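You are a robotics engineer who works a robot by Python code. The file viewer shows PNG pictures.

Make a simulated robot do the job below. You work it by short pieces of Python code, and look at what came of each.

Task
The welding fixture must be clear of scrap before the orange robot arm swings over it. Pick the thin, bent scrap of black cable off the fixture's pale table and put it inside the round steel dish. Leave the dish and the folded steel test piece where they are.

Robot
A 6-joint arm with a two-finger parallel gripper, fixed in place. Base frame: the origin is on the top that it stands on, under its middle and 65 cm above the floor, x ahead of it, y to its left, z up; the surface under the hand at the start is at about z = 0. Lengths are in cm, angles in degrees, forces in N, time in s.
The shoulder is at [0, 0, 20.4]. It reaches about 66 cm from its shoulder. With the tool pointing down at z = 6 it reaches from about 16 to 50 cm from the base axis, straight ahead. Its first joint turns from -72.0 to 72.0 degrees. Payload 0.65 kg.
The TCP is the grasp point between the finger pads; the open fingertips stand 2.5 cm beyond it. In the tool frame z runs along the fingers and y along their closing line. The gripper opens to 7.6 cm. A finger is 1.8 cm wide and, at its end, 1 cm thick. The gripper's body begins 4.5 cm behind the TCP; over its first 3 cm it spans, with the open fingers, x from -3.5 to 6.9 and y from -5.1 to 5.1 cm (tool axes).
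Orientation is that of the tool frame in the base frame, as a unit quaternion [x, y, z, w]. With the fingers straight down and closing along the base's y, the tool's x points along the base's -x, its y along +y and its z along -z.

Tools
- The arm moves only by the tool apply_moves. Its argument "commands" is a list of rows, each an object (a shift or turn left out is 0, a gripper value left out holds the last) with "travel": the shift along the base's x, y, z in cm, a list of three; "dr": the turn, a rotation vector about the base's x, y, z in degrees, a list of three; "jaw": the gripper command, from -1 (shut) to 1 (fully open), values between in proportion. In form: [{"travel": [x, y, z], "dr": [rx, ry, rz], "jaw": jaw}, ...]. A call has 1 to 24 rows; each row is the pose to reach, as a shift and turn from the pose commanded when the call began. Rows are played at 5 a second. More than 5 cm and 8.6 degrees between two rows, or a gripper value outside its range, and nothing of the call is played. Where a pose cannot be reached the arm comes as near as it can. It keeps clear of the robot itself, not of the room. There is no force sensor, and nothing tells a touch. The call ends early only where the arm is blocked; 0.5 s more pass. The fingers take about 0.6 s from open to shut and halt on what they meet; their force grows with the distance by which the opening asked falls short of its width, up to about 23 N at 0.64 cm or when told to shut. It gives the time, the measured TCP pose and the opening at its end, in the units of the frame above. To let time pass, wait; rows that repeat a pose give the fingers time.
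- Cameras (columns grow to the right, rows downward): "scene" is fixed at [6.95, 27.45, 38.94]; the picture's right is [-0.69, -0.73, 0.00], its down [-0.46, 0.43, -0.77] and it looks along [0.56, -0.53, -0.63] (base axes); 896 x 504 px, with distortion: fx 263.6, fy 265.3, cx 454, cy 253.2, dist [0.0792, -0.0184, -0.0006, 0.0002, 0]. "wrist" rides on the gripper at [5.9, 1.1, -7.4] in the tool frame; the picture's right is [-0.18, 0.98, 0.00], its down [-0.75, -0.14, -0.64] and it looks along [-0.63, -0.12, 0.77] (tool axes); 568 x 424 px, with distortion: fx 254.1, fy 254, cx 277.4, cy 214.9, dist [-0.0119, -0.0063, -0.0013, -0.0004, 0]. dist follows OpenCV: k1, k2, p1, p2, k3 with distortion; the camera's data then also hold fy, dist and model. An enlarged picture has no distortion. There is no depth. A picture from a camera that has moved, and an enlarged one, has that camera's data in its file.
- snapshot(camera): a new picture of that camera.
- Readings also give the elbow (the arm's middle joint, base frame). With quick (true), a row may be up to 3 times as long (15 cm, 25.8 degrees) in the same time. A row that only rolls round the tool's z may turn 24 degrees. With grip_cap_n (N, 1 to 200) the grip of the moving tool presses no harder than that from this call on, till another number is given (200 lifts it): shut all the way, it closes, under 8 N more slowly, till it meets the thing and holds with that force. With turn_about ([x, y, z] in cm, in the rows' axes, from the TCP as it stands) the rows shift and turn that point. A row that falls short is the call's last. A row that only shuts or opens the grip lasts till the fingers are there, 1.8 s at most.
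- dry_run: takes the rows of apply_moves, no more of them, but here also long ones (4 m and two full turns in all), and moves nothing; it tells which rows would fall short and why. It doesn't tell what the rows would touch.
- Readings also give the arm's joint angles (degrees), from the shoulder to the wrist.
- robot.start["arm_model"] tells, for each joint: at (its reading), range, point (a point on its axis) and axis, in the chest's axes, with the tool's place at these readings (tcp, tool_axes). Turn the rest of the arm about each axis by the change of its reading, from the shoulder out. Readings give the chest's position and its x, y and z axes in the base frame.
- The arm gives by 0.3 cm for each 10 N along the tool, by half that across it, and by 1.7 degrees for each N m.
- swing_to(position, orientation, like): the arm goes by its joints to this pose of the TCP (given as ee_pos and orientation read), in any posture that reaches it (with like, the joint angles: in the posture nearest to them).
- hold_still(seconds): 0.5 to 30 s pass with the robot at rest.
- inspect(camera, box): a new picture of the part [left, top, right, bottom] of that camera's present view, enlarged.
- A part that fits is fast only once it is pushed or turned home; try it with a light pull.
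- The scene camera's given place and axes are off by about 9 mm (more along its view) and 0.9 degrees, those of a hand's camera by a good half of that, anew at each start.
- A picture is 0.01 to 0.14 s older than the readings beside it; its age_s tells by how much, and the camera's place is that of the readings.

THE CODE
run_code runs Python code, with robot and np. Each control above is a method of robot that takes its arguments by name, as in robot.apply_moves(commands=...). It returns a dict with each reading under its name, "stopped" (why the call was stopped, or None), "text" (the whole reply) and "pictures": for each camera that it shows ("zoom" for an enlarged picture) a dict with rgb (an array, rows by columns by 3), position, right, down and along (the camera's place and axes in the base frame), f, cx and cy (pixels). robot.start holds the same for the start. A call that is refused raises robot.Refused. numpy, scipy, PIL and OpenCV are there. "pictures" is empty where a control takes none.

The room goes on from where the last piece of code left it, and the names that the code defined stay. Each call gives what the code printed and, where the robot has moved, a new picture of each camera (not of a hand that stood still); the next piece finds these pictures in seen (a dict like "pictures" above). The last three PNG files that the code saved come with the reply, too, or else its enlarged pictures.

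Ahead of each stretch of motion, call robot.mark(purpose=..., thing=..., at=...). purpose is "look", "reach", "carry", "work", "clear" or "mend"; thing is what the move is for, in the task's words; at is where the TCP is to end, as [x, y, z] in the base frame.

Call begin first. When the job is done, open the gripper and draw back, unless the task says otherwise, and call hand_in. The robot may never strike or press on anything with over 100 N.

Request:
begin()

```text
The code runs in /workdir/runs/start0.
time: 0.0
ee_pos: [19.5, 23.52, 27.73]
orientation: [-0.001, 1.0, 0.002, 0.0]
grip_width: 7.59
joint angles: [-50.2, 2.7, 0.0, 78.4, 0.1, 89.9, 50.1]
elbow: [0.6, 0.9, 40.54]
chest position: [0.04, -0.04, 20.39]
chest axes: [[1.0, -0.0002, 0.0], [0.0002, 1.0, 0.0], [0.0, 0.0, 1.0]]
at 0 s; pictures: scene, wrist
```

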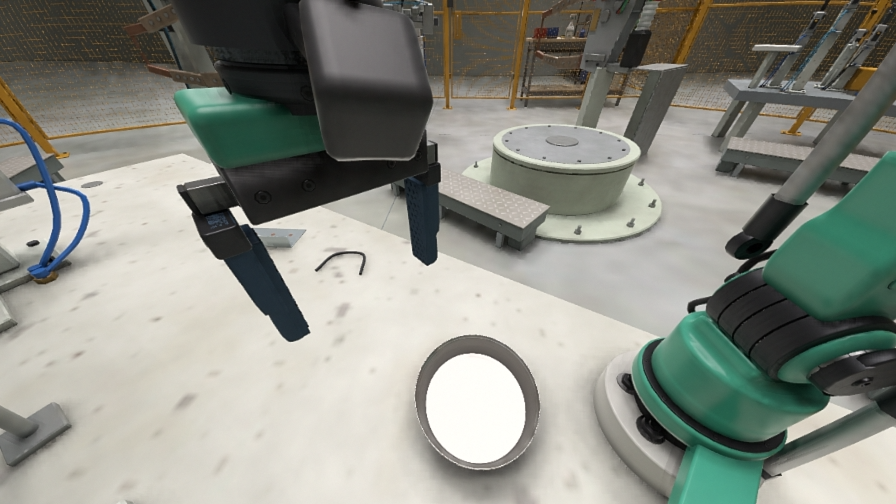

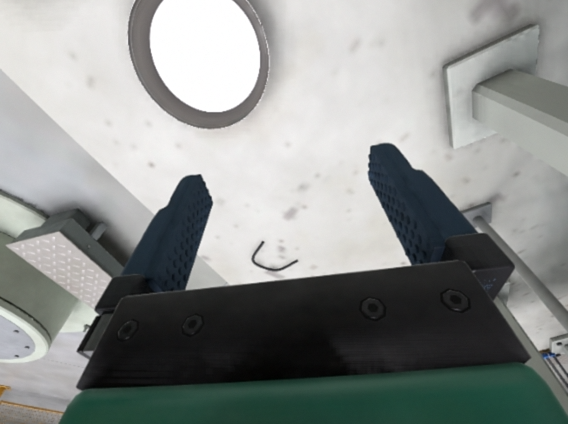

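```python
import numpy as np, cv2
from PIL import Image
s=robot.start
print(s.keys())
for k,v in s.items():
    if k!='pictures': print(k, v)
for c,p in s['pictures'].items():
    print(c,{k:v for k,v in p.items() if k!='rgb'})
z1=robot.inspect(camera='scene',box=[240,200,400,290])
z2=robot.inspect(camera='wrist',box=[225,215,325,290])
z3=robot.inspect(camera='scene',box=[340,320,640,490])
for i,z in enumerate([z1,z2,z3]):
    p=z['pictures']['zoom']
    print({k:v for k,v in p.items() if k!='rgb'},p['rgb'].shape)
    Image.fromarray(p['rgb']).save(f'z{i}.png')
```

```text
dict_keys(['stopped', 'text', 'time', 'ee_pos', 'orientation', 'grip_width', 'joint angles', 'elbow', 'chest position', 'chest axes', 'pictures', 'arm_model'])
stopped None
text time: 0.0
ee_pos: [19.5, 23.52, 27.73]
orientation: [-0.001, 1.0, 0.002, 0.0]
grip_width: 7.59
joint angles: [-50.2, 2.7, 0.0, 78.4, 0.1, 89.9, 50.1]
elbow: [0.6, 0.9, 40.54]
chest position: [0.04, -0.04, 20.39]
chest axes: [[1.0, -0.0002, 0.0], [0.0002, 1.0, 0.0], [0.0, 0.0, 1.0]]
time 0.0
ee_pos [19.5, 23.52, 27.73]
orientation [-0.001, 1.0, 0.002, 0.0]
grip_width 7.59
joint angles [-50.2, 2.7, 0.0, 78.4, 0.1, 89.9, 50.1]
elbow [0.6, 0.9, 40.54]
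chest position [0.04, -0.04, 20.39]
chest axes [[1.0, -0.0002, 0.0], [0.0002, 1.0, 0.0], [0.0, 0.0, 1.0]]
arm_model {'at': [-50.23, 2.68, 0.0, 78.44, 0.11, 89.88, 50.15], 'range': [[-69.0, 69.0], [-52.0, 84.0], [0.0, 0.0], [28.0, 167.0], [-164.0, 164.0], [-115.0, 115.0], [-172.0, 172.0]], 'point': [[0.0, 0.0, -10.4], [0.0, 0.0, 0.0], [0.18, 0.22, 5.99], [0.6, 0.72, 19.98], [13.13, 15.78, 23.99], [19.53, 23.47, 23.99], [19.53, 23.48, 18.09]], 'axis': [[0.0, 0.0, -1.0], [0.0, 0.0, 0.0], [0.0, 0.0, 0.0], [0.0, 0.0, 0.0], [0.6397, 0.7686, 0.0], [-0.7686, 0.6397, 0.0018], [-0.0001, 0.0028, -1.0]], 'slides': [False, False, False, False, False, False, False], 'tcp': [19.53, 23.51, 7.39], 'tool_axes': [[-1.0, -0.0015, 0.0001], [-0.0014, 1.0, 0.0028], [-0.0001, 0.0028, -1.0]]}
scene {'position': array([ 6.95, 27.45, 38.94]), 'right': array([-0.6853, -0.7282,  0.    ]), 'down': array([-0.4604,  0.4332, -0.7749]), 'along': array([ 0.5643, -0.531 , -0.6321]), 'f': 263.6, 'cx': 454.0, 'cy': 253.2, 'fy': 265.3, 'dist': array([ 0.0792, -0.0184, -0.0006,  0.0002,  0.    ]), 'model': 'radial', 'age_s': 0.033}
wrist {'position': array([13.59, 24.66, 35.32]), 'right': array([0.1841, 0.9829, 0.0024]), 'down': array([ 0.7526, -0.1425,  0.643 ]), 'along': array([ 0.6323, -0.1165, -0.7659]), 'f': 254.1, 'cx': 277.4, 'cy': 214.9, 'fy': 254.0, 'dist': array([-0.0119, -0.0063, -0.0013, -0.0004,  0.    ]), 'model': 'radial', 'age_s': 0.035}
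{'position': array([ 6.95, 27.45, 38.94]), 'right': array([-0.6853, -0.7282,  0.    ]), 'down': array([-0.4604,  0.4332, -0.7749]), 'along': array([ 0.5643, -0.531 , -0.6321]), 'f': 1499.0, 'cx': 1185.1, 'cy': 298.5, 'age_s': 0.033} (506, 896, 3)
{'position': array([13.59, 24.66, 35.32]), 'right': array([0.1841, 0.9829, 0.0024]), 'down': array([ 0.7526, -0.1425,  0.643 ]), 'along': array([ 0.6323, -0.1165, -0.7659]), 'f': 1422.5, 'cx': 297.4, 'cy': -0.6, 'age_s': 0.035} (421, 568, 3)
{'position': array([ 6.95, 27.45, 38.94]), 'right': array([-0.6853, -0.7282,  0.    ]), 'down': array([-0.4604,  0.4332, -0.7749]), 'along': array([ 0.5643, -0.531 , -0.6321]), 'f': 810.3, 'cx': 344.2, 'cy': -191.2, 'age_s': 0.033} (506, 896, 3)
at 0 s; pictures: z0.png, z1.png, z2.png
```

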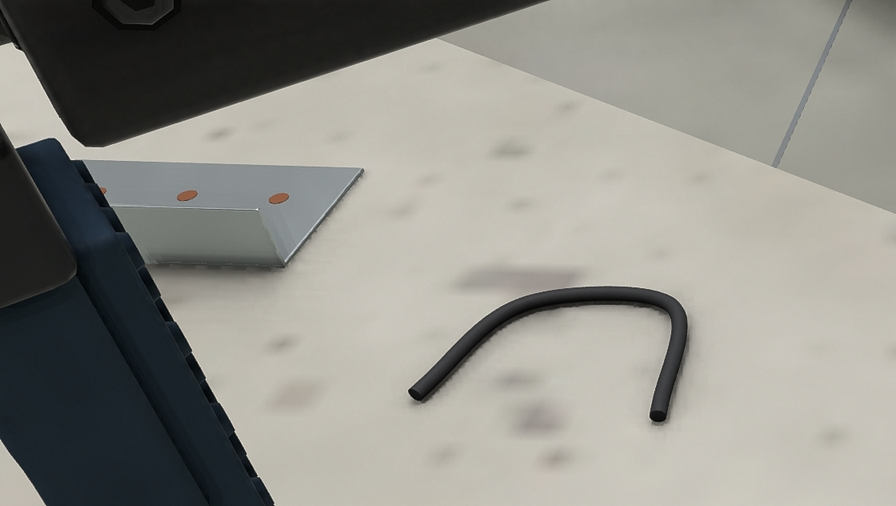

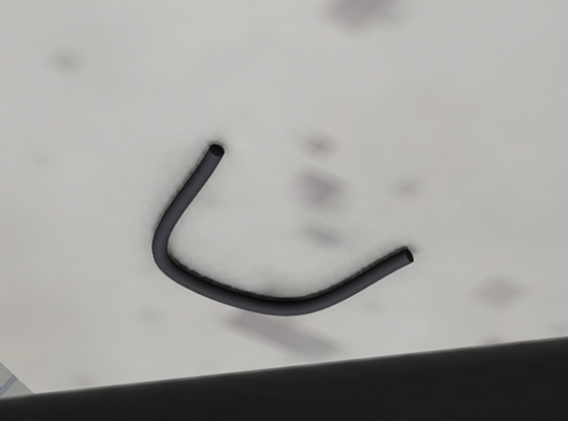

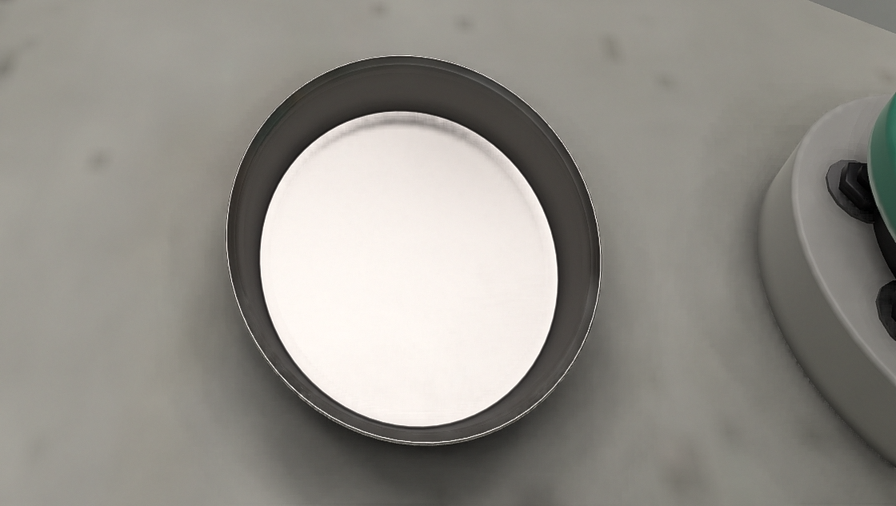

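```python
def ray(p,u,v):
    if 'dist' in p:
        K=np.array([[p['f'],0,p['cx']],[0,p.get('fy',p['f']),p['cy']],[0,0,1]])
        x,y=cv2.undistortPoints(np.array([[[u,v]]],float),K,np.array(p['dist']))[0,0]
    else:
        x,y=(u-p['cx'])/p['f'],(v-p['cy'])/p['f']
    d=np.array(p['along'])+x*np.array(p['right'])+y*np.array(p['down'])
    return np.array(p['position'],float),d/np.linalg.norm(d)
def onz(p,u,v,z=0):
    o,d=ray(p,u,v); return o+d*(z-o[2])/d[2]
def tri(*rs):
    A=np.zeros((3,3));b=np.zeros(3)
    for o,d in rs:
        M=np.eye(3)-np.outer(d,d);A+=M;b+=M@o
    x=np.linalg.solve(A,b)
    return x,[np.linalg.norm(np.cross(x-o,d)) for o,d in rs]
def proj(p,X):
    d=np.array(X)-p['position']; x,y=d@p['right']/(d@p['along']),d@p['down']/(d@p['along'])
    if 'dist' in p:
        K=np.array([[p['f'],0,p['cx']],[0,p.get('fy',p['f']),p['cy']],[0,0,1]])
        return cv2.projectPoints(np.array([[x,y,1.]]),np.zeros(3),np.zeros(3),K,np.array(p['dist']))[0].ravel()
    return np.array([p['cx']+p['f']*x,p['cy']+p['f']*y])
np.set_printoptions(precision=2,suppress=True)
ps,pw,pd=[z['pictures']['zoom'] for z in (z1,z2,z3)]
for a,b in [((417,394),(408,255)),((658,415),(216,151)),((673,304),(161,257))]:
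    print(onz(ps,*a,.25),onz(pw,*b,.25),tri(ray(ps,*a),ray(pw,*b)))
print('scene cable')
for a in [(417,394),(455,355),(495,319),(530,302),(570,296),(610,294),(650,297),(673,304),(680,325),(670,370),(658,415)]: print(onz(ps,*a,.25))
print('wrist cable')
for a in [(408,255),(370,276),(330,297),(295,307),(260,304),(220,293),(180,275),(161,257),(163,232),(187,193),(216,151)]: print(onz(pw,*a,.25))
print('piece',[onz(ps,*a,0) for a in [(363,170),(285,265),(145,263),(85,161)]])
rim=[(400,55),(300,90),(245,165),(226,245),(250,335),(320,412),(425,443),(520,412),(585,335),(601,255),(570,160),(490,82)]
bot=[(400,111),(310,143),(260,255),(290,355),(415,426),(520,378),(558,275),(520,172)]
def circ(P):
    P=np.array(P)[:,:2];A=np.c_[2*P,np.ones(len(P))];x=np.linalg.lstsq(A,(P**2).sum(1),rcond=None)[0];r=np.sqrt(x[2]+x[0]**2+x[1]**2)
    return x[:2],r,np.std(np.linalg.norm(P-x[:2],axis=1))
for z in [0,2,3,4,5,6]: print(z,circ([onz(pd,*a,z) for a in rim]))
print('bottom',circ([onz(pd,*a,.2) for a in bot]))
z4=robot.inspect(camera='wrist',box=[110,0,300,142]); pdw=z4['pictures']['zoom']
print({k:v for k,v in pdw.items() if k!='rgb'})
```

```text
[57.26 20.05  0.25] [55.76 21.12  0.25] (array([40.44, 22.46, 13.09]), [np.float64(0.09360856088163748), np.float64(0.09360856088163653)])
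[49.95 13.97  0.25] [48.88 15.21  0.25] (array([35.53, 18.64, 13.37]), [np.float64(0.16396292499331602), np.float64(0.16396292499331327)])
[55.5  10.35  0.25] [54.13 11.89  0.25] (array([33.86, 18.12, 17.63]), [np.float64(0.1664168200372754), np.float64(0.166416820037265)])
scene cable
[57.26 20.05  0.25]
[58.48 18.09  0.25]
[59.53 16.02  0.25]
[59.61 14.53  0.25]
[58.86 13.16  0.25]
[57.85 11.91  0.25]
[56.55 10.81  0.25]
[55.5  10.35  0.25]
[54.1  10.8   0.25]
[51.93 12.41  0.25]
[49.95 13.97  0.25]
wrist cable
[55.76 21.12  0.25]
[56.72 19.51  0.25]
[57.7  17.78  0.25]
[58.05 16.33  0.25]
[57.61 15.01  0.25]
[56.65 13.62  0.25]
[55.3  12.35  0.25]
[54.13 11.89  0.25]
[52.74 12.32  0.25]
[50.82 13.69  0.25]
[48.88 15.21  0.25]
piece [array([74.38, 15.83,  0.  ]), array([69.41, 20.9 ,  0.  ]), array([73.61, 25.17,  0.  ]), array([83.96, 24.93,  0.  ])]
0 (array([17.47, 13.24]), np.float64(8.593739101186083), np.float64(0.08779040919019968))
2 (array([16.93, 13.97]), np.float64(8.152355480169868), np.float64(0.08328139998679923))
3 (array([16.66, 14.34]), np.float64(7.931663669661727), np.float64(0.08102689538509929))
4 (array([16.39, 14.7 ]), np.float64(7.710971859153609), np.float64(0.07877239078339972))
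5 (array([16.12, 15.07]), np.float64(7.490280048645483), np.float64(0.07651788618169869))
6 (array([15.85, 15.43]), np.float64(7.26958823813734), np.float64(0.0742633815799989))
bottom (array([16.64, 14.4 ]), np.float64(6.690871920054761), np.float64(0.024959077218678176))
{'position': array([13.59, 24.66, 35.32]), 'right': array([0.18, 0.98, 0.  ]), 'down': array([ 0.75, -0.14,  0.64]), 'along': array([ 0.63, -0.12, -0.77]), 'f': 732.5, 'cx': 497.1, 'cy': 631.5, 'age_s': 0.035}
at 0 s; pictures: 005_zoom.png
```

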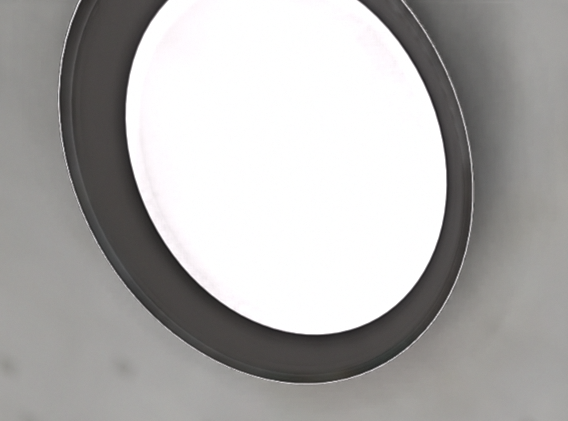

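```python
from scipy.spatial.transform import Rotation as Rot, Slerp
rimw=[(70,0),(59,100),(75,195),(120,280),(200,352),(305,383),(400,350),(455,280),(473,190),(455,90),(405,3)]
botw=[(155,5),(126,115),(150,210),(215,297),(315,334),(410,290),(447,185),(425,85),(365,5)]
for z in [2,3,4,5]: print(z,circ([onz(pdw,*a,z) for a in rimw]))
print('bottom',circ([onz(pdw,*a,.2) for a in botw]))
R0=Rot.from_quat([0,1,0,0])
def ori(yaw,t): return Rot.from_euler('z',yaw,degrees=True)*Rot.from_euler('y',-t,degrees=True)*R0
cur_p=np.array(s['ee_pos']); cur_R=Rot.from_quat(s['orientation'])
def row(p,R,jaw=None):
    r={'travel':[float(x) for x in np.array(p)-cur_p],'dr':[float(x) for x in (R*cur_R.inv()).as_rotvec(degrees=True)]}
    if jaw is not None: r['jaw']=float(jaw)
    return r
for t in [15,20,25,30,35]:
    r=robot.dry_run(commands=[row([49,14.5,10],ori(-33,t)),row([52,12.8,2.6],ori(-33,t))])
    print(t,r['text'])
```

```text
2 (array([16.93, 15.11]), np.float64(7.884627368181365), np.float64(0.058319997770604516))
3 (array([16.83, 15.39]), np.float64(7.647993893746175), np.float64(0.056569697717465145))
4 (array([16.73, 15.68]), np.float64(7.41136041931098), np.float64(0.05481939766432614))
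5 (array([16.63, 15.97]), np.float64(7.174726944875699), np.float64(0.0530690976111862))
bottom (array([16.84, 15.51]), np.float64(6.418686339943225), np.float64(0.06422259772959449))
15 would fall short: row 2 (row 2: joint 2 at its end (1 is at the shoulder); short by 2.8 cm and 0.0 degrees; no clear posture reaches the last pose from here; it does with the tool turned by [24.0, -16.0, 8.0] degrees about the base axes)
20 would fall short: row 2 (row 2: joint 2 at its end (1 is at the shoulder); short by 0.8 cm and 0.0 degrees; no clear posture reaches the last pose from here; it does with the tool turned by [3.0, -14.0, 4.0] degrees about the base axes)
25 every row is in reach
30 every row is in reach
35 every row is in reach
at 0 s; pictures: scene, wrist
```

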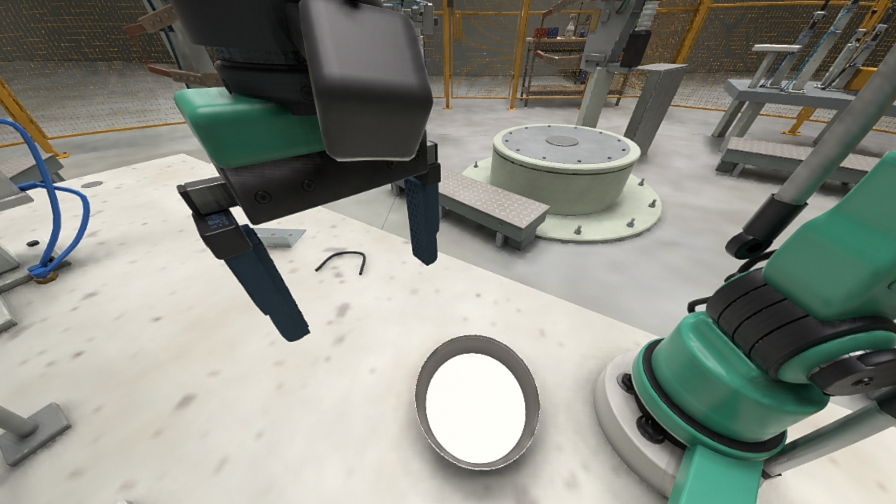

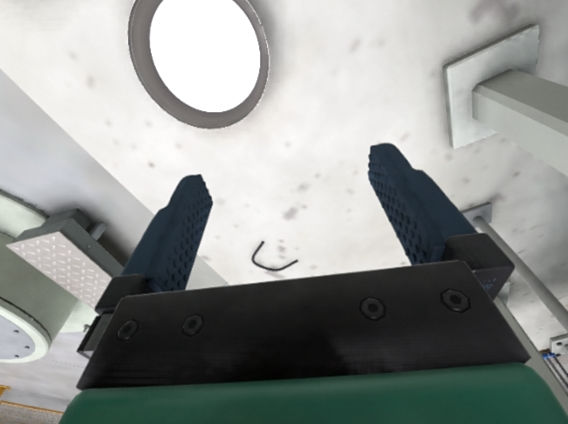

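```python
G=np.array([51.8,13.2,2.7]); Cc=np.array([53.8,15.8]); D=np.array([16.7,15.0])
for yaw in [-45,-33,-20,-10,0]:
    off=Rot.from_euler('z',yaw+33,degrees=True).apply([*(G[:2]-Cc),0])[:2]
    P=np.array([*(D+off),3.3])
    r=robot.dry_run(commands=[row(G,ori(-33,28)),row(G+[-3,0,8],ori(-33,28)),row(P+[0,0,7],ori(yaw,28)),row(P,ori(yaw,28))])
    print(yaw,P,r['text'])
```

```text
-45 [14.2  12.87  3.3 ] would fall short: row 4 (row 4: joint 3 at its end (1 is at the shoulder); short by 2.0 cm and 0.0 degrees; no clear posture reaches the last pose from here; it does with the tool turned by [2.0, 28.0, -10.0] degrees about the base axes)
-33 [14.7 12.4  3.3] would fall short: row 4 (row 4: joint 3 at its end (1 is at the shoulder); short by 2.5 cm and 0.0 degrees; no clear posture reaches the last pose from here; it does with the tool turned by [-4.0, 28.0, -10.0] degrees about the base axes)
-20 [15.34 12.02  3.3 ] would fall short: row 4 (row 4: joint 3 at its end (1 is at the shoulder); short by 2.8 cm and 0.0 degrees; no clear posture reaches the last pose from here; it does with the tool turned by [-10.0, 26.0, -10.0] degrees about the base axes)
-10 [15.87 11.83  3.3 ] would fall short: row 4 (row 4: the arm would meet the robot's body; short by 6.0 cm and 0.0 degrees; no clear posture reaches the last pose from here; it does with the tool turned by [-15.0, 24.0, -10.0] degrees about the base axes)
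0 [16.44 11.73  3.3 ] would fall short: row 4 (row 4: the arm would meet the robot's body; short by 7.0 cm and 0.0 degrees; no clear posture reaches the last pose from here; it does with the tool turned by [0.0, 30.0, 0.0] degrees about the base axes)
at 0 s; pictures: scene, wrist
```

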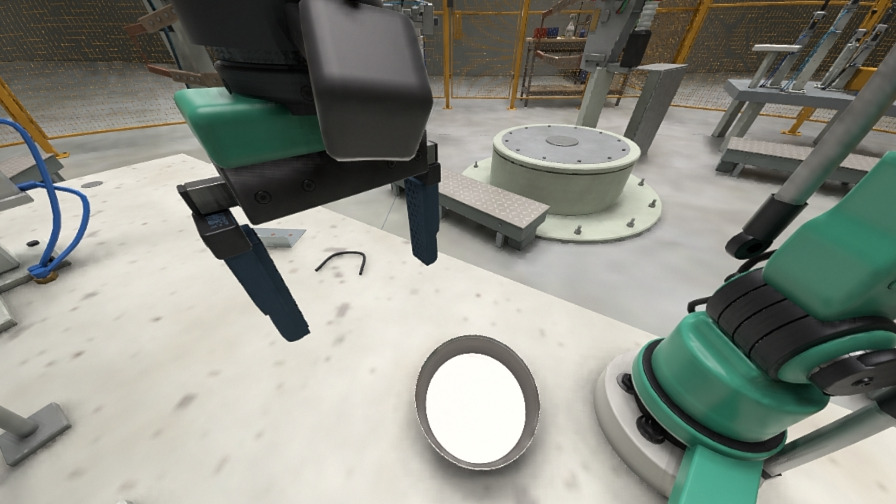

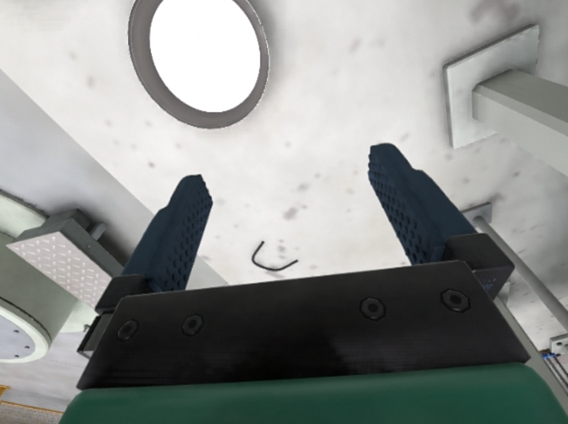

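```python
for t in [26,20,15]:
  for yaw in [-33,-45,-55,-65,-75,-90]:
    off=Rot.from_euler('z',yaw+33,degrees=True).apply([*(G[:2]-Cc),0])[:2]
    P=np.array([*(D+off),3.3])
    r=robot.dry_run(commands=[row(G,ori(-33,28)),row(G+[-3,0,8],ori(-33,28)),row(P+[0,0,7],ori(yaw,t)),row(P,ori(yaw,t))])
    print(t,yaw,P,r['text'][:120])
```

```text
26 -33 [14.7 12.4  3.3] would fall short: row 4 (row 4: joint 3 at its end (1 is at the shoulder); short by 2.2 cm and 0.0 degrees; no clear pos
26 -45 [14.2  12.87  3.3 ] would fall short: row 4 (row 4: joint 3 at its end (1 is at the shoulder); short by 1.8 cm and 0.0 degrees; no clear pos
26 -55 [13.87 13.34  3.3 ] would fall short: row 4 (row 4: joint 3 at its end (1 is at the shoulder); short by 1.3 cm and 0.0 degrees; no clear pos
26 -65 [13.63 13.85  3.3 ] would fall short: row 4 (row 4: joint 3 at its end (1 is at the shoulder); short by 0.7 cm and 0.0 degrees; no clear pos
26 -75 [13.47 14.41  3.3 ] every row is in reach
26 -90 [13.43 15.26  3.3 ] every row is in reach
20 -33 [14.7 12.4  3.3] would fall short: row 4 (row 4: joint 3 at its end (1 is at the shoulder); short by 1.6 cm and 0.0 degrees; no clear pos
20 -45 [14.2  12.87  3.3 ] would fall short: row 4 (row 4: joint 3 at its end (1 is at the shoulder); short by 1.3 cm and 0.0 degrees; no clear pos
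20 -55 [13.87 13.34  3.3 ] would fall short: row 4 (row 4: joint 3 at its end (1 is at the shoulder); short by 0.9 cm and 0.0 degrees; no clear pos
20 -65 [13.63 13.85  3.3 ] would fall short: row 4 (row 4: joint 3 at its end (1 is at the shoulder); short by 0.4 cm and 0.0 degrees; no clear pos
20 -75 [13.47 14.41  3.3 ] every row is in reach
20 -90 [13.43 15.26  3.3 ] every row is in reach
15 -33 [14.7 12.4  3.3] would fall short: row 4 (row 4: joint 3 at its end (1 is at the shoulder); short by 1.1 cm and 0.0 degrees; no clear pos
15 -45 [14.2  12.87  3.3 ] would fall short: row 4 (row 4: joint 3 at its end (1 is at the shoulder); short by 0.9 cm and 0.0 degrees; no clear pos
15 -55 [13.87 13.34  3.3 ] would fall short: row 4 (row 4: joint 3 at its end (1 is at the shoulder); short by 0.6 cm and 0.0 degrees; no clear pos
15 -65 [13.63 13.85  3.3 ] every row is in reach
15 -75 [13.47 14.41  3.3 ] every row is in reach
15 -90 [13.43 15.26  3.3 ] every row is in reach
at 0 s; pictures: scene, wrist
```

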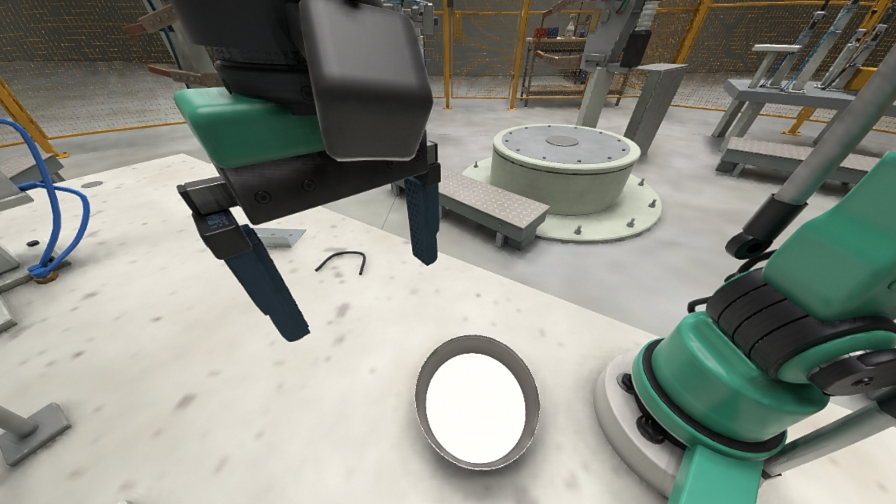

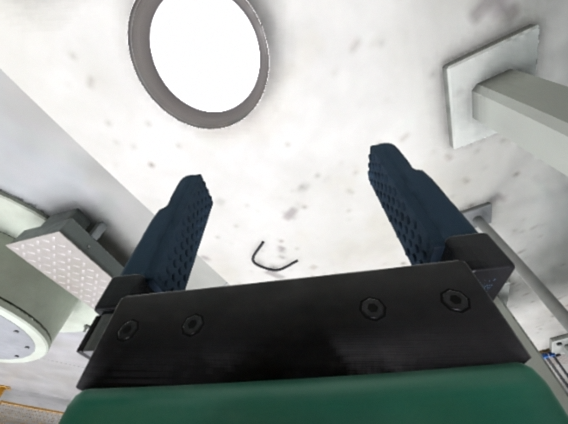

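```python
def path(ps_,Rs_,n,jaw0=None,jaw1=None):
    # smooth (Bezier) path through control points, eased
    from math import comb
    ps_=[np.array(p,float) for p in ps_]; m=len(ps_)-1
    sl=Slerp([0,1],Rot.concatenate(Rs_)); rows=[]
    for i in range(1,n+1):
        u=i/n; e=0.35*u+0.65*(3*u*u-2*u**3)
        p=sum(comb(m,k)*e**k*(1-e)**(m-k)*ps_[k] for k in range(m+1))
        rows.append(row(p,sl(e),None if jaw0 is None else jaw0+(jaw1-jaw0)*e))
    return rows
def steps(rows):
    T=np.array([[0,0,0]]+[r['travel'] for r in rows]);Rr=Rot.from_rotvec([[0,0,0]]+[r['dr'] for r in rows],degrees=True)
    return np.linalg.norm(np.diff(T,axis=0),axis=1).max(), np.degrees((Rr[1:]*Rr[:-1].inv()).magnitude()).max()
Rg=ori(-33,26); pre=np.array([48.4,15.5,8.9])
rows=path([cur_p,[42,19.5,21],pre],[cur_R,Rg],13,1.0,-0.05)
print(steps(rows), robot.dry_run(commands=rows)['text'])
robot.mark(purpose='reach',thing='bent scrap of black cable',at=[51.0,13.8,2.6])
r=robot.apply_moves(commands=rows); print(r['text'])
cur_p,cur_R=pre,Rg
```

```text
(np.float64(3.773053715821084), np.float64(4.266153030172548)) every row is in reach
time: 3.0
ee_pos: [48.51, 15.4, 8.86]
orientation: [0.277, 0.934, -0.064, 0.215]
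grip_width: 3.62
joint angles: [-24.6, 61.7, 0.0, 107.5, -22.4, 76.6, 60.2]
elbow: [16.01, 7.27, 29.97]
joints allow a turn about the tool's z of: [110.0, -230.0]
chest position: [0.04, -0.04, 20.39]
chest axes: [[1.0, 0.0, 0.0], [0.0, 1.0, 0.0], [0.0, 0.0, 1.0]]
at 3 s; pictures: scene, wrist
```

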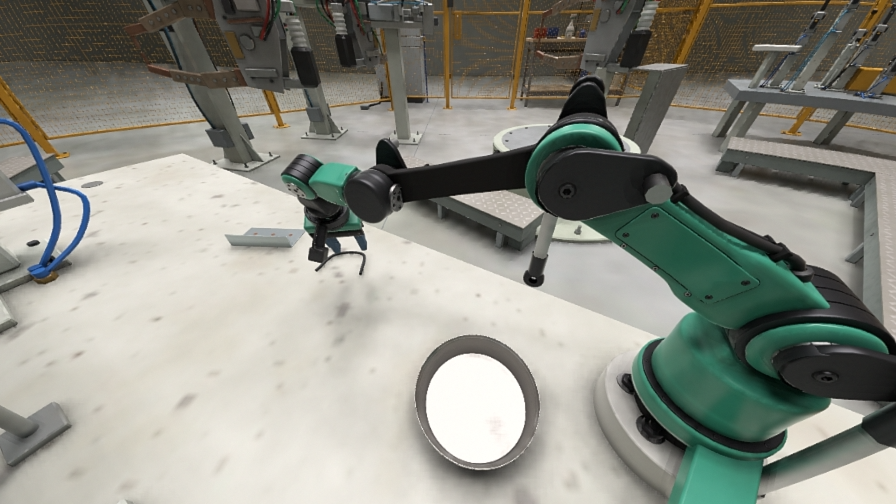

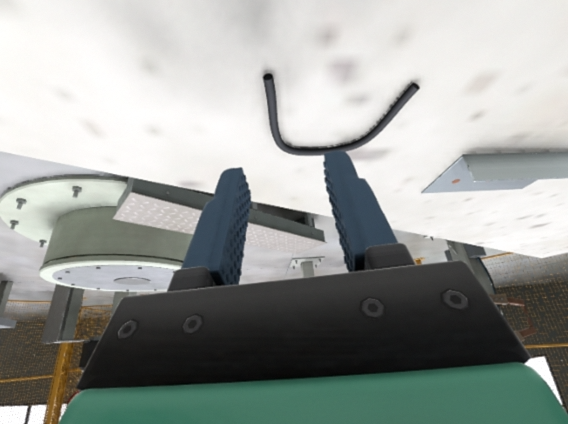

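```python
z5=robot.inspect(camera='wrist',box=[210,40,440,212]); pw2=z5['pictures']['zoom']
z6=robot.inspect(camera='scene',box=[270,205,420,290]); ps2=z6['pictures']['zoom']
for p in (pw2,ps2): print({k:v for k,v in p.items() if k!='rgb'},p['rgb'].shape)
Image.fromarray(pw2['rgb']).resize((pw2['rgb'].shape[1]*2,pw2['rgb'].shape[0]*2),Image.BICUBIC).save('a.png')
Image.fromarray(ps2['rgb']).save('b.png')
r_pre=r
```

```text
{'position': array([42.04, 21.22, 13.1 ]), 'right': array([0.67, 0.73, 0.08]), 'down': array([ 0.26, -0.33,  0.91]), 'along': array([ 0.69, -0.59, -0.41]), 'f': 613.3, 'cx': 166.4, 'cy': 427.9, 'age_s': 0.046} (421, 568, 3)
{'position': array([ 6.95, 27.46, 38.94]), 'right': array([-0.69, -0.73,  0.  ]), 'down': array([-0.46,  0.43, -0.77]), 'along': array([ 0.56, -0.53, -0.63]), 'f': 1583.4, 'cx': 1085.0, 'cy': 286.4, 'age_s': 0.044} (506, 896, 3)
at 3 s; pictures: a.png, b.png
```

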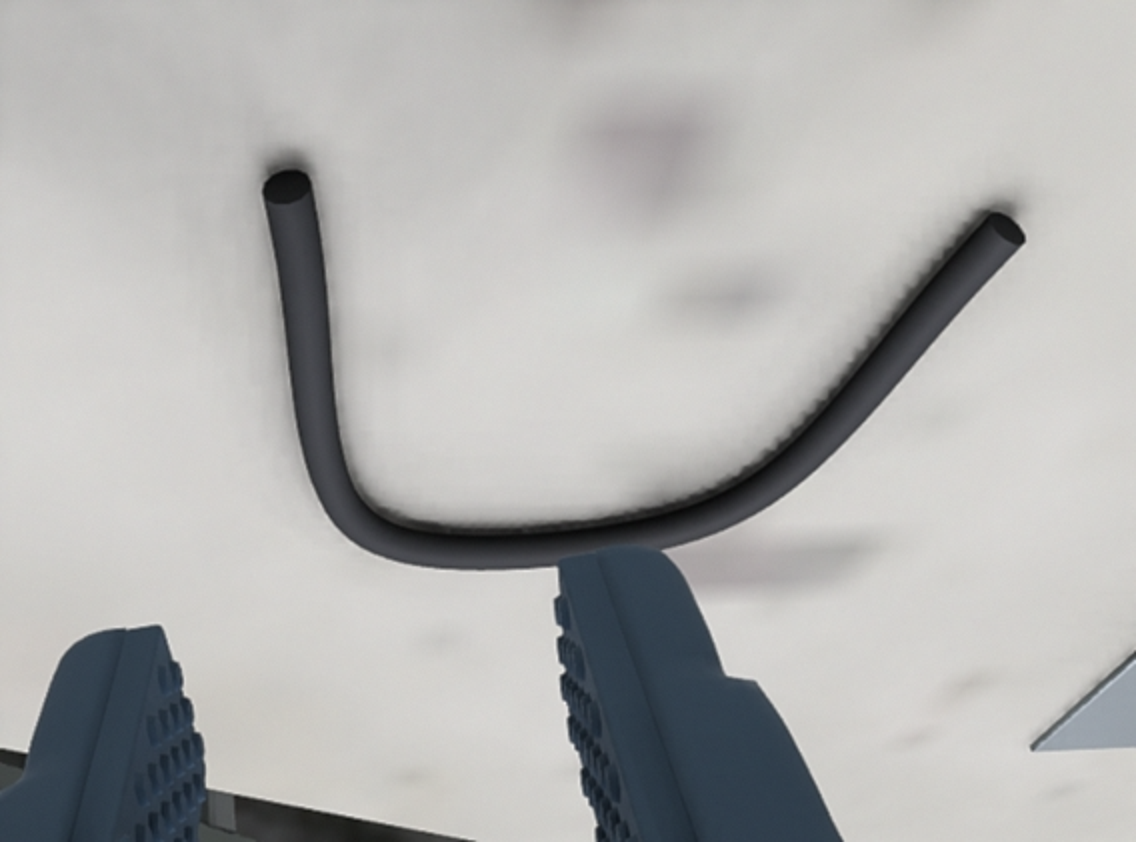

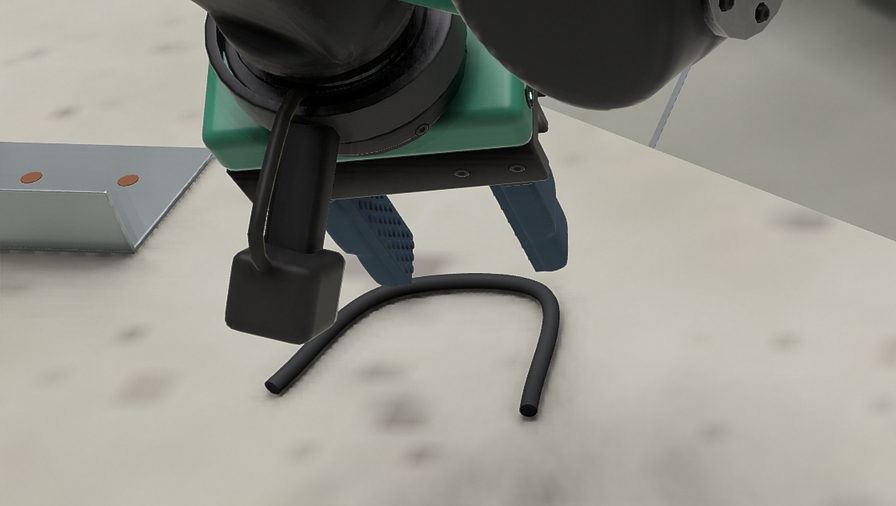

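```python
h=lambda a:(a[0]/2-.25,a[1]/2-.25)
cab=[(287,187),(300,270),(309,350),(318,430),(335,495),(370,532),(430,549),(520,551),(620,540),(720,512),(790,465),(860,395),(930,310),(1006,228)]
for a in cab: print(a,onz(pw2,*h(a),.28))
print('tri w1-w2')
for a,b in [((287,187),(216,151)),((1006,228),(408,255))]:
    print(tri(ray(pw2,*h(a)),ray(pw,*b)))
print('tri s-w2')
for a,b in [((287,187),(528,410)),((1006,228),(273,387))]:
    print(tri(ray(pw2,*h(a)),ray(ps2,*b)))
Rm=Rot.from_quat(r_pre['orientation']);pm=np.array(r_pre['ee_pos'])
for sy in (-1,1):
    for x in (-.9,-.5,0,.5,.9):
        X=pm+Rm.apply([x,sy*1.81,2.5]); print(sy,x,X,proj(pw2,X)*2+.5,proj(ps2,X))
# fingertips' inner near corners seen by the wrist camera
for a,sy in [((160,627),-1),((559,562),1)]:
    o,d=ray(pw2,*h(a)); o=Rm.inv().apply(o-pm); d=Rm.inv().apply(d)
    print('tip on z=2.5',o+d*(2.5-o[2])/d[2])
o,d=ray(pw2,*h((287,187))); X=onz(pw2,*h((287,187)),.28); print('diam',49/2/pw2['f']*((X-o)@pw2['along']))
```

```text
(287, 187) [49.44 15.08  0.28]
(300, 270) [50.36 14.4   0.28]
(309, 350) [51.34 13.62  0.28]
(318, 430) [52.48 12.71  0.28]
(335, 495) [53.67 11.95  0.28]
(370, 532) [54.73 11.75  0.28]
(430, 549) [55.8  12.13  0.28]
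(520, 551) [56.97 13.12  0.28]
(620, 540) [58.01 14.42  0.28]
(720, 512) [58.63 15.92  0.28]
(790, 465) [58.43 17.19  0.28]
(860, 395) [57.78 18.54  0.28]
(930, 310) [56.94 19.81  0.28]
(1006, 228) [56.33 20.95  0.28]
tri w1-w2
(array([49.78, 14.87, -0.49]), [np.float64(0.16026968586314913), np.float64(0.1602696858631477)])
(array([60.35, 20.8 , -3.45]), [np.float64(0.11144273637468051), np.float64(0.11144273637468387)])
tri s-w2
(array([49.87, 14.4 , -0.03]), [np.float64(0.4877024822543632), np.float64(0.48770248225436974)])
(array([50.72, 21.05,  5.3 ]), [np.float64(0.004652756610438499), np.float64(0.004652756610432924)])
-1 -0.9 [49.12 12.84  7.01] [149.17 765.9 ] [526.62 255.85]
-1 -0.5 [48.82 13.04  6.83] [137.92 733.49] [526.81 266.78]
-1 0 [48.44 13.29  6.61] [123.18 691.04] [527.04 280.55]
-1 0.5 [48.06 13.53  6.39] [107.63 646.25] [527.28 294.42]
-1 0.9 [47.76 13.73  6.22] [ 94.57 608.61] [527.47 305.6 ]
1 -0.9 [51.09 15.88  7.  ] [508.  710.6] [411.14 268.12]
1 -0.5 [50.79 16.08  6.83] [504.09 675.81] [410.96 279.2 ]
1 0 [50.41 16.32  6.61] [498.95 630.17] [410.73 293.15]
1 0.5 [50.04 16.57  6.39] [493.51 581.91] [410.5  307.21]
1 0.9 [49.73 16.76  6.22] [488.94 541.29] [410.31 318.54]
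tip on z=2.5 [ 0.61 -1.27  2.5 ]
tip on z=2.5 [0.59 2.4  2.5 ]
diam 0.5617609844184039
at 3 s; pictures: none, as the robot has not moved
```

```python
z7=robot.inspect(camera='wrist',box=[190,140,390,290]); pw3=z7['pictures']['zoom']
Image.fromarray(pw3['rgb']).resize((pw3['rgb'].shape[1]*2,pw3['rgb'].shape[0]*2),Image.BICUBIC).save('a.png')
print({k:v for k,v in pw3.items() if k!='rgb'},pw3['rgb'].shape)
im=Image.fromarray(s['pictures']['scene']['rgb']).crop((220,150,460,350)).resize((1200,1000),Image.BICUBIC); im=im.point(lambda x:int(255*(x/255)**.6)); im.save('b.png')
im=Image.fromarray(s['pictures']['wrist']['rgb']).crop((110,120,480,350)).resize((1480,920),Image.BICUBIC); im=im.point(lambda x:int(255*(x/255)**.6)); im.save('c.png')
```

```text
{'position': array([42.04, 21.22, 13.1 ]), 'right': array([0.67, 0.73, 0.08]), 'down': array([ 0.26, -0.33,  0.91]), 'along': array([ 0.69, -0.59, -0.41]), 'f': 710.4, 'cx': 248.1, 'cy': 209.8, 'age_s': 0.046} (421, 568, 3)
at 3 s; pictures: a.png, b.png, c.png
```

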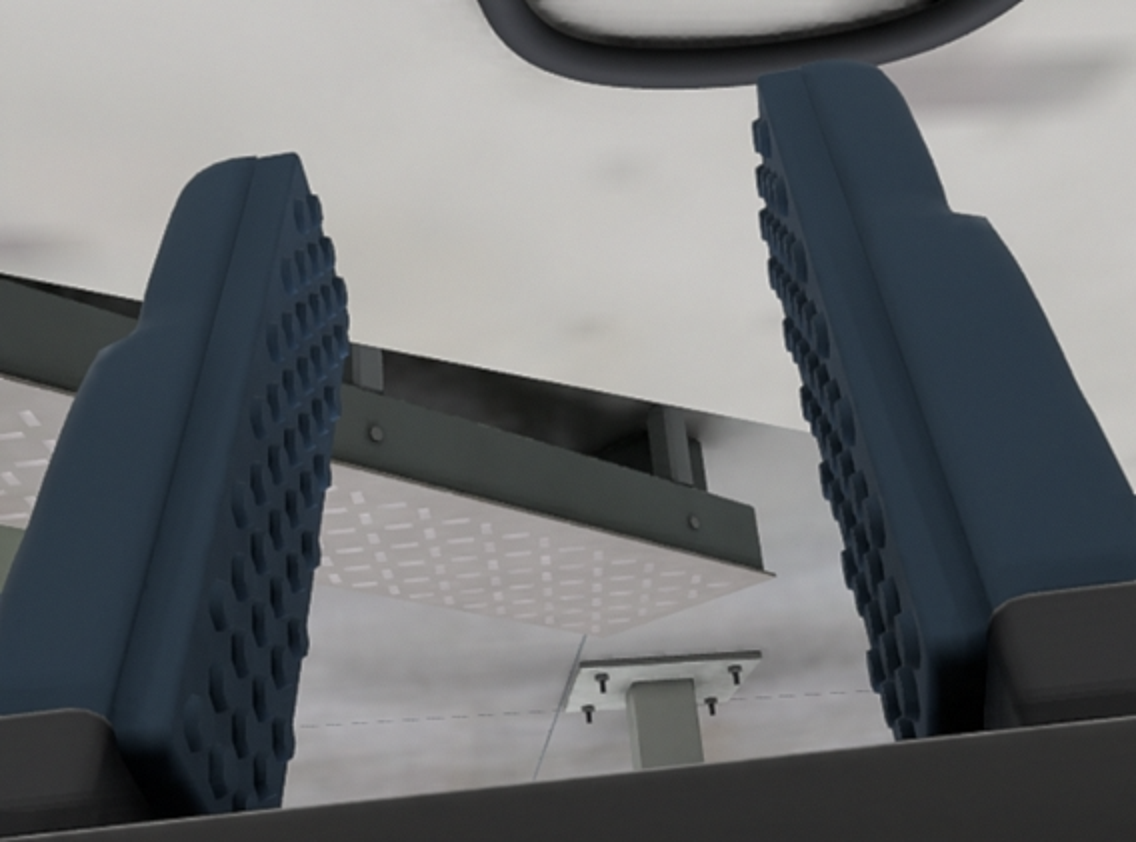

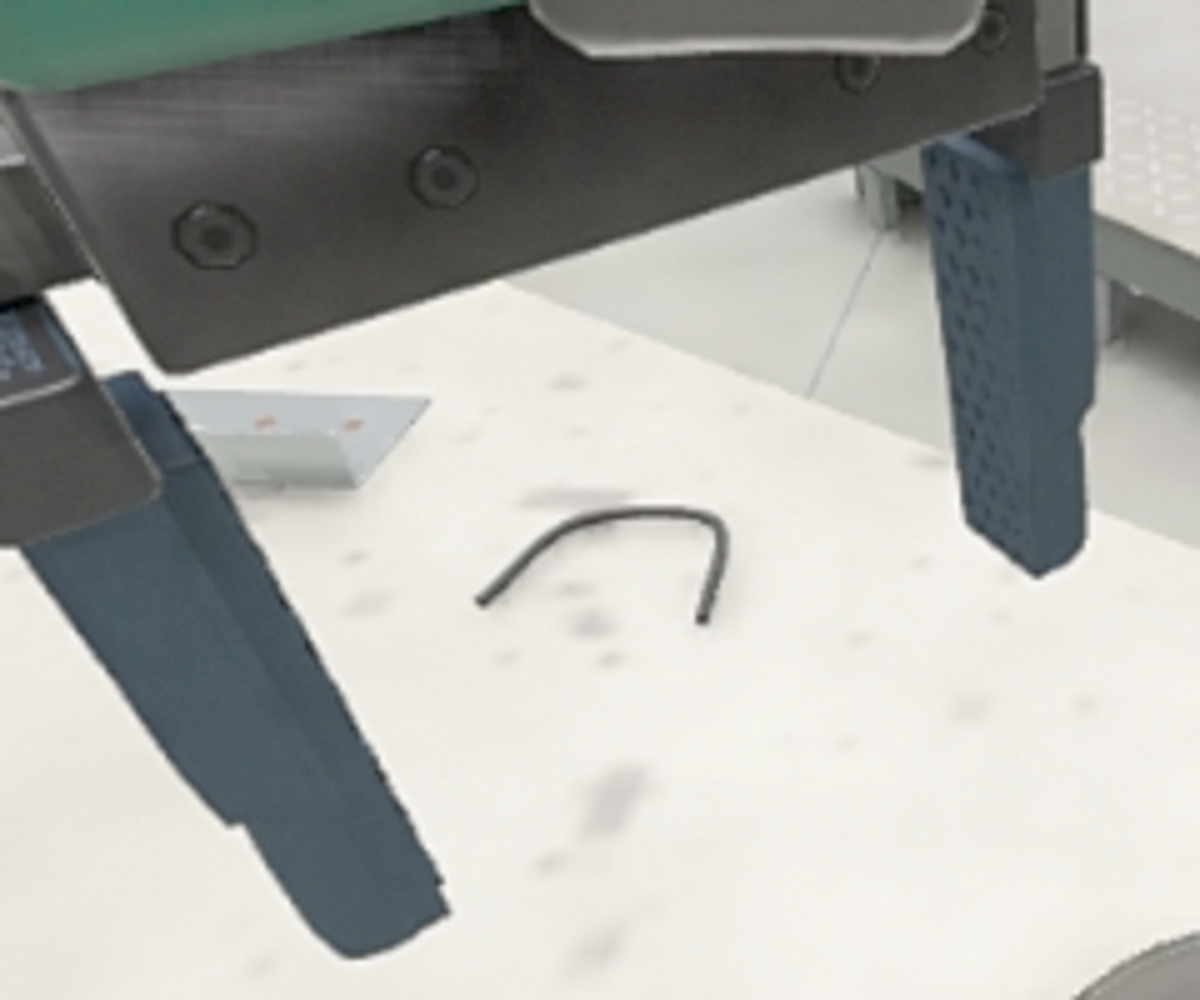

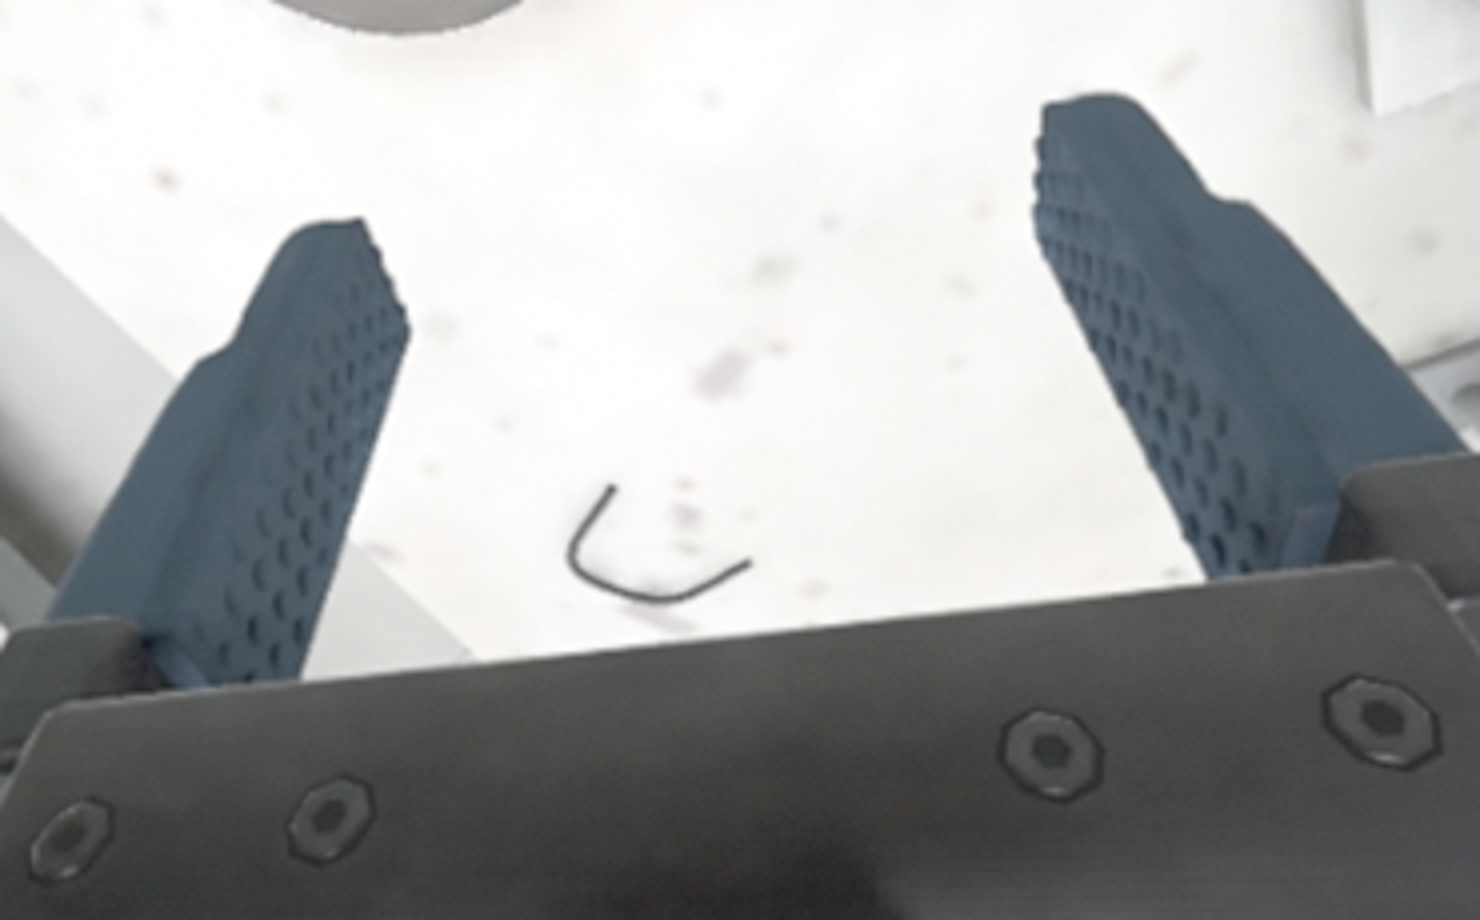

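```python
from scipy.optimize import least_squares
S0=s['pictures']['scene'];W0=s['pictures']['wrist']
R_0=Rot.from_quat(s['orientation']);p_0=np.array(s['ee_pos'])
def adj(p,e):
    M=np.c_[p['right'],p['down'],p['along']]
    M2=M@Rot.from_rotvec(e[3:],degrees=True).as_matrix()
    q=dict(p);q['position']=np.array(p['position'])+M@e[:3];q['right'],q['down'],q['along']=M2.T
    return q
def ang(p,uv,X):
    o,d=ray(p,*uv);v=np.array(X)-o;v/=np.linalg.norm(v);return np.degrees(v-d)
cw=lambda a:(110+(a[0]+.5)/4-.5,120+(a[1]+.5)/4-.5)
cs=lambda a:(220+(a[0]+.5)/5-.5,150+(a[1]+.5)/5-.5)
pts=[ # z, sigma(deg), observations
 (.28,.08,[('s',ps,(658,415)),('w',pw,(216,151)),('w',pw2,h((287,187)))]),
 (.28,.08,[('s',ps,(417,394)),('w',pw,(408,255)),('w',pw2,h((1006,228)))]),
 (0,.25,[('s',ps,(537,417)),('w',pw,(320,188)),('w',pw2,h((648,148)))]),
 (0,.25,[('s',ps,(517,379)),('w',pw,(322,236)),('w',pw2,h((730,297)))]),
 (0,.15,[('s',ps,(555,457)),('w',pw,(318,145))]),
 (0,.2,[('s',ps,(296,394)),('w',pw,(498,291))]),
 (0.1,.1,[('s',ps,(363,170)),('w',pw2,h((1033,748)))]),
]
def res(x):
    es,ew=x[:6],x[6:12];hw,zt,gap,tz=x[12:16];dx,dy,rb,rr,hr=x[16:21];P=x[21:].reshape(-1,2)
    E={'s':es,'w':ew};out=[es[:3]/.55,es[3:]/.55,ew[:3]/.33,ew[3:]/.33,[(hw-.7)/.2,(zt-2.5)/.08,(gap-.04)/.06,tz/.1]]
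    for (z,sg,obs),Q in zip(pts,P):
        for c,p,uv in obs: out.append(ang(adj(p,E[c]),uv,[*Q,z+tz])/np.hypot(sg,.08))
    def tip(Rr,pp,w,sx,sy): return pp+Rr.apply([sx*hw,sy*(w/2+gap),zt])
    for uv,sx,sy in [((296,153),1,-1),((757,78),1,1),((347,310),-1,-1)]:
        out.append(ang(adj(pw3,ew),h(uv),tip(Rm,pm,3.62,sx,sy))/(.2 if sx>0 else .6))
    for uv,sx,sy in [((360,218),1,-1),((1043,104),1,1),((410,325),-1,-1),((1035,228),-1,1)]:
        out.append(ang(adj(W0,ew),cw(uv),tip(R_0,p_0,7.59,sx,sy))/(.25 if sx>0 else .6))
    for uv,sx,sy in [((1036,577),1,-1),((965,520),-1,-1),((451,912),1,1)]:
        out.append(ang(adj(S0,es),cs(uv),tip(R_0,p_0,7.59,sx,sy))/.4)
    for uv,sx,sy in [((535,271),1,-1),((411,285),1,1)]:
        out.append(ang(adj(ps2,es),uv,tip(Rm,pm,3.62,sx,sy))/.2)
    for p,e,L,z,rad in [(pd,es,rim,hr,rr),(pd,es,bot,.2,rb),(pdw,ew,rimw,hr,rr),(pdw,ew,botw,.2,rb)]:
        q=adj(p,e); out.append([(np.linalg.norm(onz(q,*a,z+tz)[:2]-[dx,dy])-rad)/.15 for a in L])
    return np.concatenate([np.ravel(o) for o in out])
x0=np.r_[np.zeros(12),.7,2.5,.04,0,16.7,15,6.5,7.8,3,np.ravel([onz(o[0][1],*o[0][2],z)[:2] for z,_,o in pts])]
sol=least_squares(res,x0);x=sol.x;sd=np.sqrt(np.diag(np.linalg.inv(sol.jac.T@sol.jac)))
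print(sol.cost,np.abs(sol.fun).max());print(x[:6],x[6:12],x[12:16],x[16:21]);print(sd[:21]);print(x[21:].reshape(-1,2))
es,ew=x[:6],x[6:12]
CAB=np.array([onz(adj(pw2,ew),*h(a),.28) for a in cab]);print(CAB)
print(np.array([onz(adj(ps,es),*a,.28) for a in [(658,415),(670,370),(680,325),(673,304),(417,394)]]))
```

```text
21.425573808513207 2.3021835900859084
[-0.34  0.96  0.87  0.11 -0.23 -0.37] [-0.55 -0.03 -0.26 -0.12  0.18 -0.03] [ 0.79  2.46  0.06 -0.02] [16.67 14.98  6.47  7.64  3.16]
[0.12 0.13 0.18 0.18 0.14 0.25 0.04 0.07 0.13 0.13 0.14 0.22 0.04 0.07
 0.03 0.09 0.11 0.11 0.05 0.06 0.17]
[[48.98 14.8 ]
 [55.91 20.74]
 [51.85 17.98]
 [54.57 17.68]
 [49.65 18.37]
 [59.17 23.94]
 [72.4  16.86]]
[[48.97 14.82  0.28]
 [49.89 14.14  0.28]
 [50.88 13.36  0.28]
 [52.04 12.44  0.28]
 [53.24 11.68  0.28]
 [54.31 11.48  0.28]
 [55.38 11.87  0.28]
 [56.57 12.86  0.28]
 [57.6  14.17  0.28]
 [58.23 15.68  0.28]
 [58.02 16.97  0.28]
 [57.36 18.32  0.28]
 [56.51 19.6   0.28]
 [55.88 20.74  0.28]]
[[48.87 14.8   0.28]
 [50.79 13.31  0.28]
 [52.91 11.76  0.28]
 [54.26 11.34  0.28]
 [55.86 20.74  0.28]]
at 3 s; pictures: none, as the robot has not moved
```

```python
Rg=ori(-38,27); G=np.array([51.32,13.0,2.68])
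print('margin:',robot.dry_run(commands=[row(G+[.4,.1,-.3],Rg)])['text'])
rows=path([cur_p,G+[-.6,.5,2.6],G],[cur_R,Rg],6)
d=robot.dry_run(commands=rows)['text'];print(steps(rows),d)
if 'every row' in d:
    robot.mark(purpose='reach',thing='bent scrap of black cable',at=G.tolist())
    r=robot.apply_moves(commands=rows); print(r['text']); cur_p,cur_R=G,Rg
    za=robot.inspect(camera='wrist',box=[190,90,390,240])['pictures']['zoom']
    zb=robot.inspect(camera='scene',box=[290,220,410,288])['pictures']['zoom']
    Image.fromarray(za['rgb']).resize((1136,842),Image.BICUBIC).save('a.png');Image.fromarray(zb['rgb']).save('b.png')
```

```text
margin: every row is in reach
(np.float64(1.6673806173549706), np.float64(1.095331562868696)) every row is in reach
time: 4.5
ee_pos: [51.38, 13.06, 2.71]
orientation: [0.319, 0.919, -0.076, 0.218]
grip_width: 3.62
joint angles: [-21.2, 80.6, 0.0, 107.9, -23.5, 76.7, 62.1]
elbow: [18.18, 7.16, 23.46]
joints allow a turn about the tool's z of: [110.0, -230.0]
chest position: [0.04, -0.04, 20.39]
chest axes: [[1.0, 0.0, 0.0], [0.0, 1.0, 0.0], [0.0, 0.0, 1.0]]
at 5 s; pictures: scene, wrist, a.png, b.png
```

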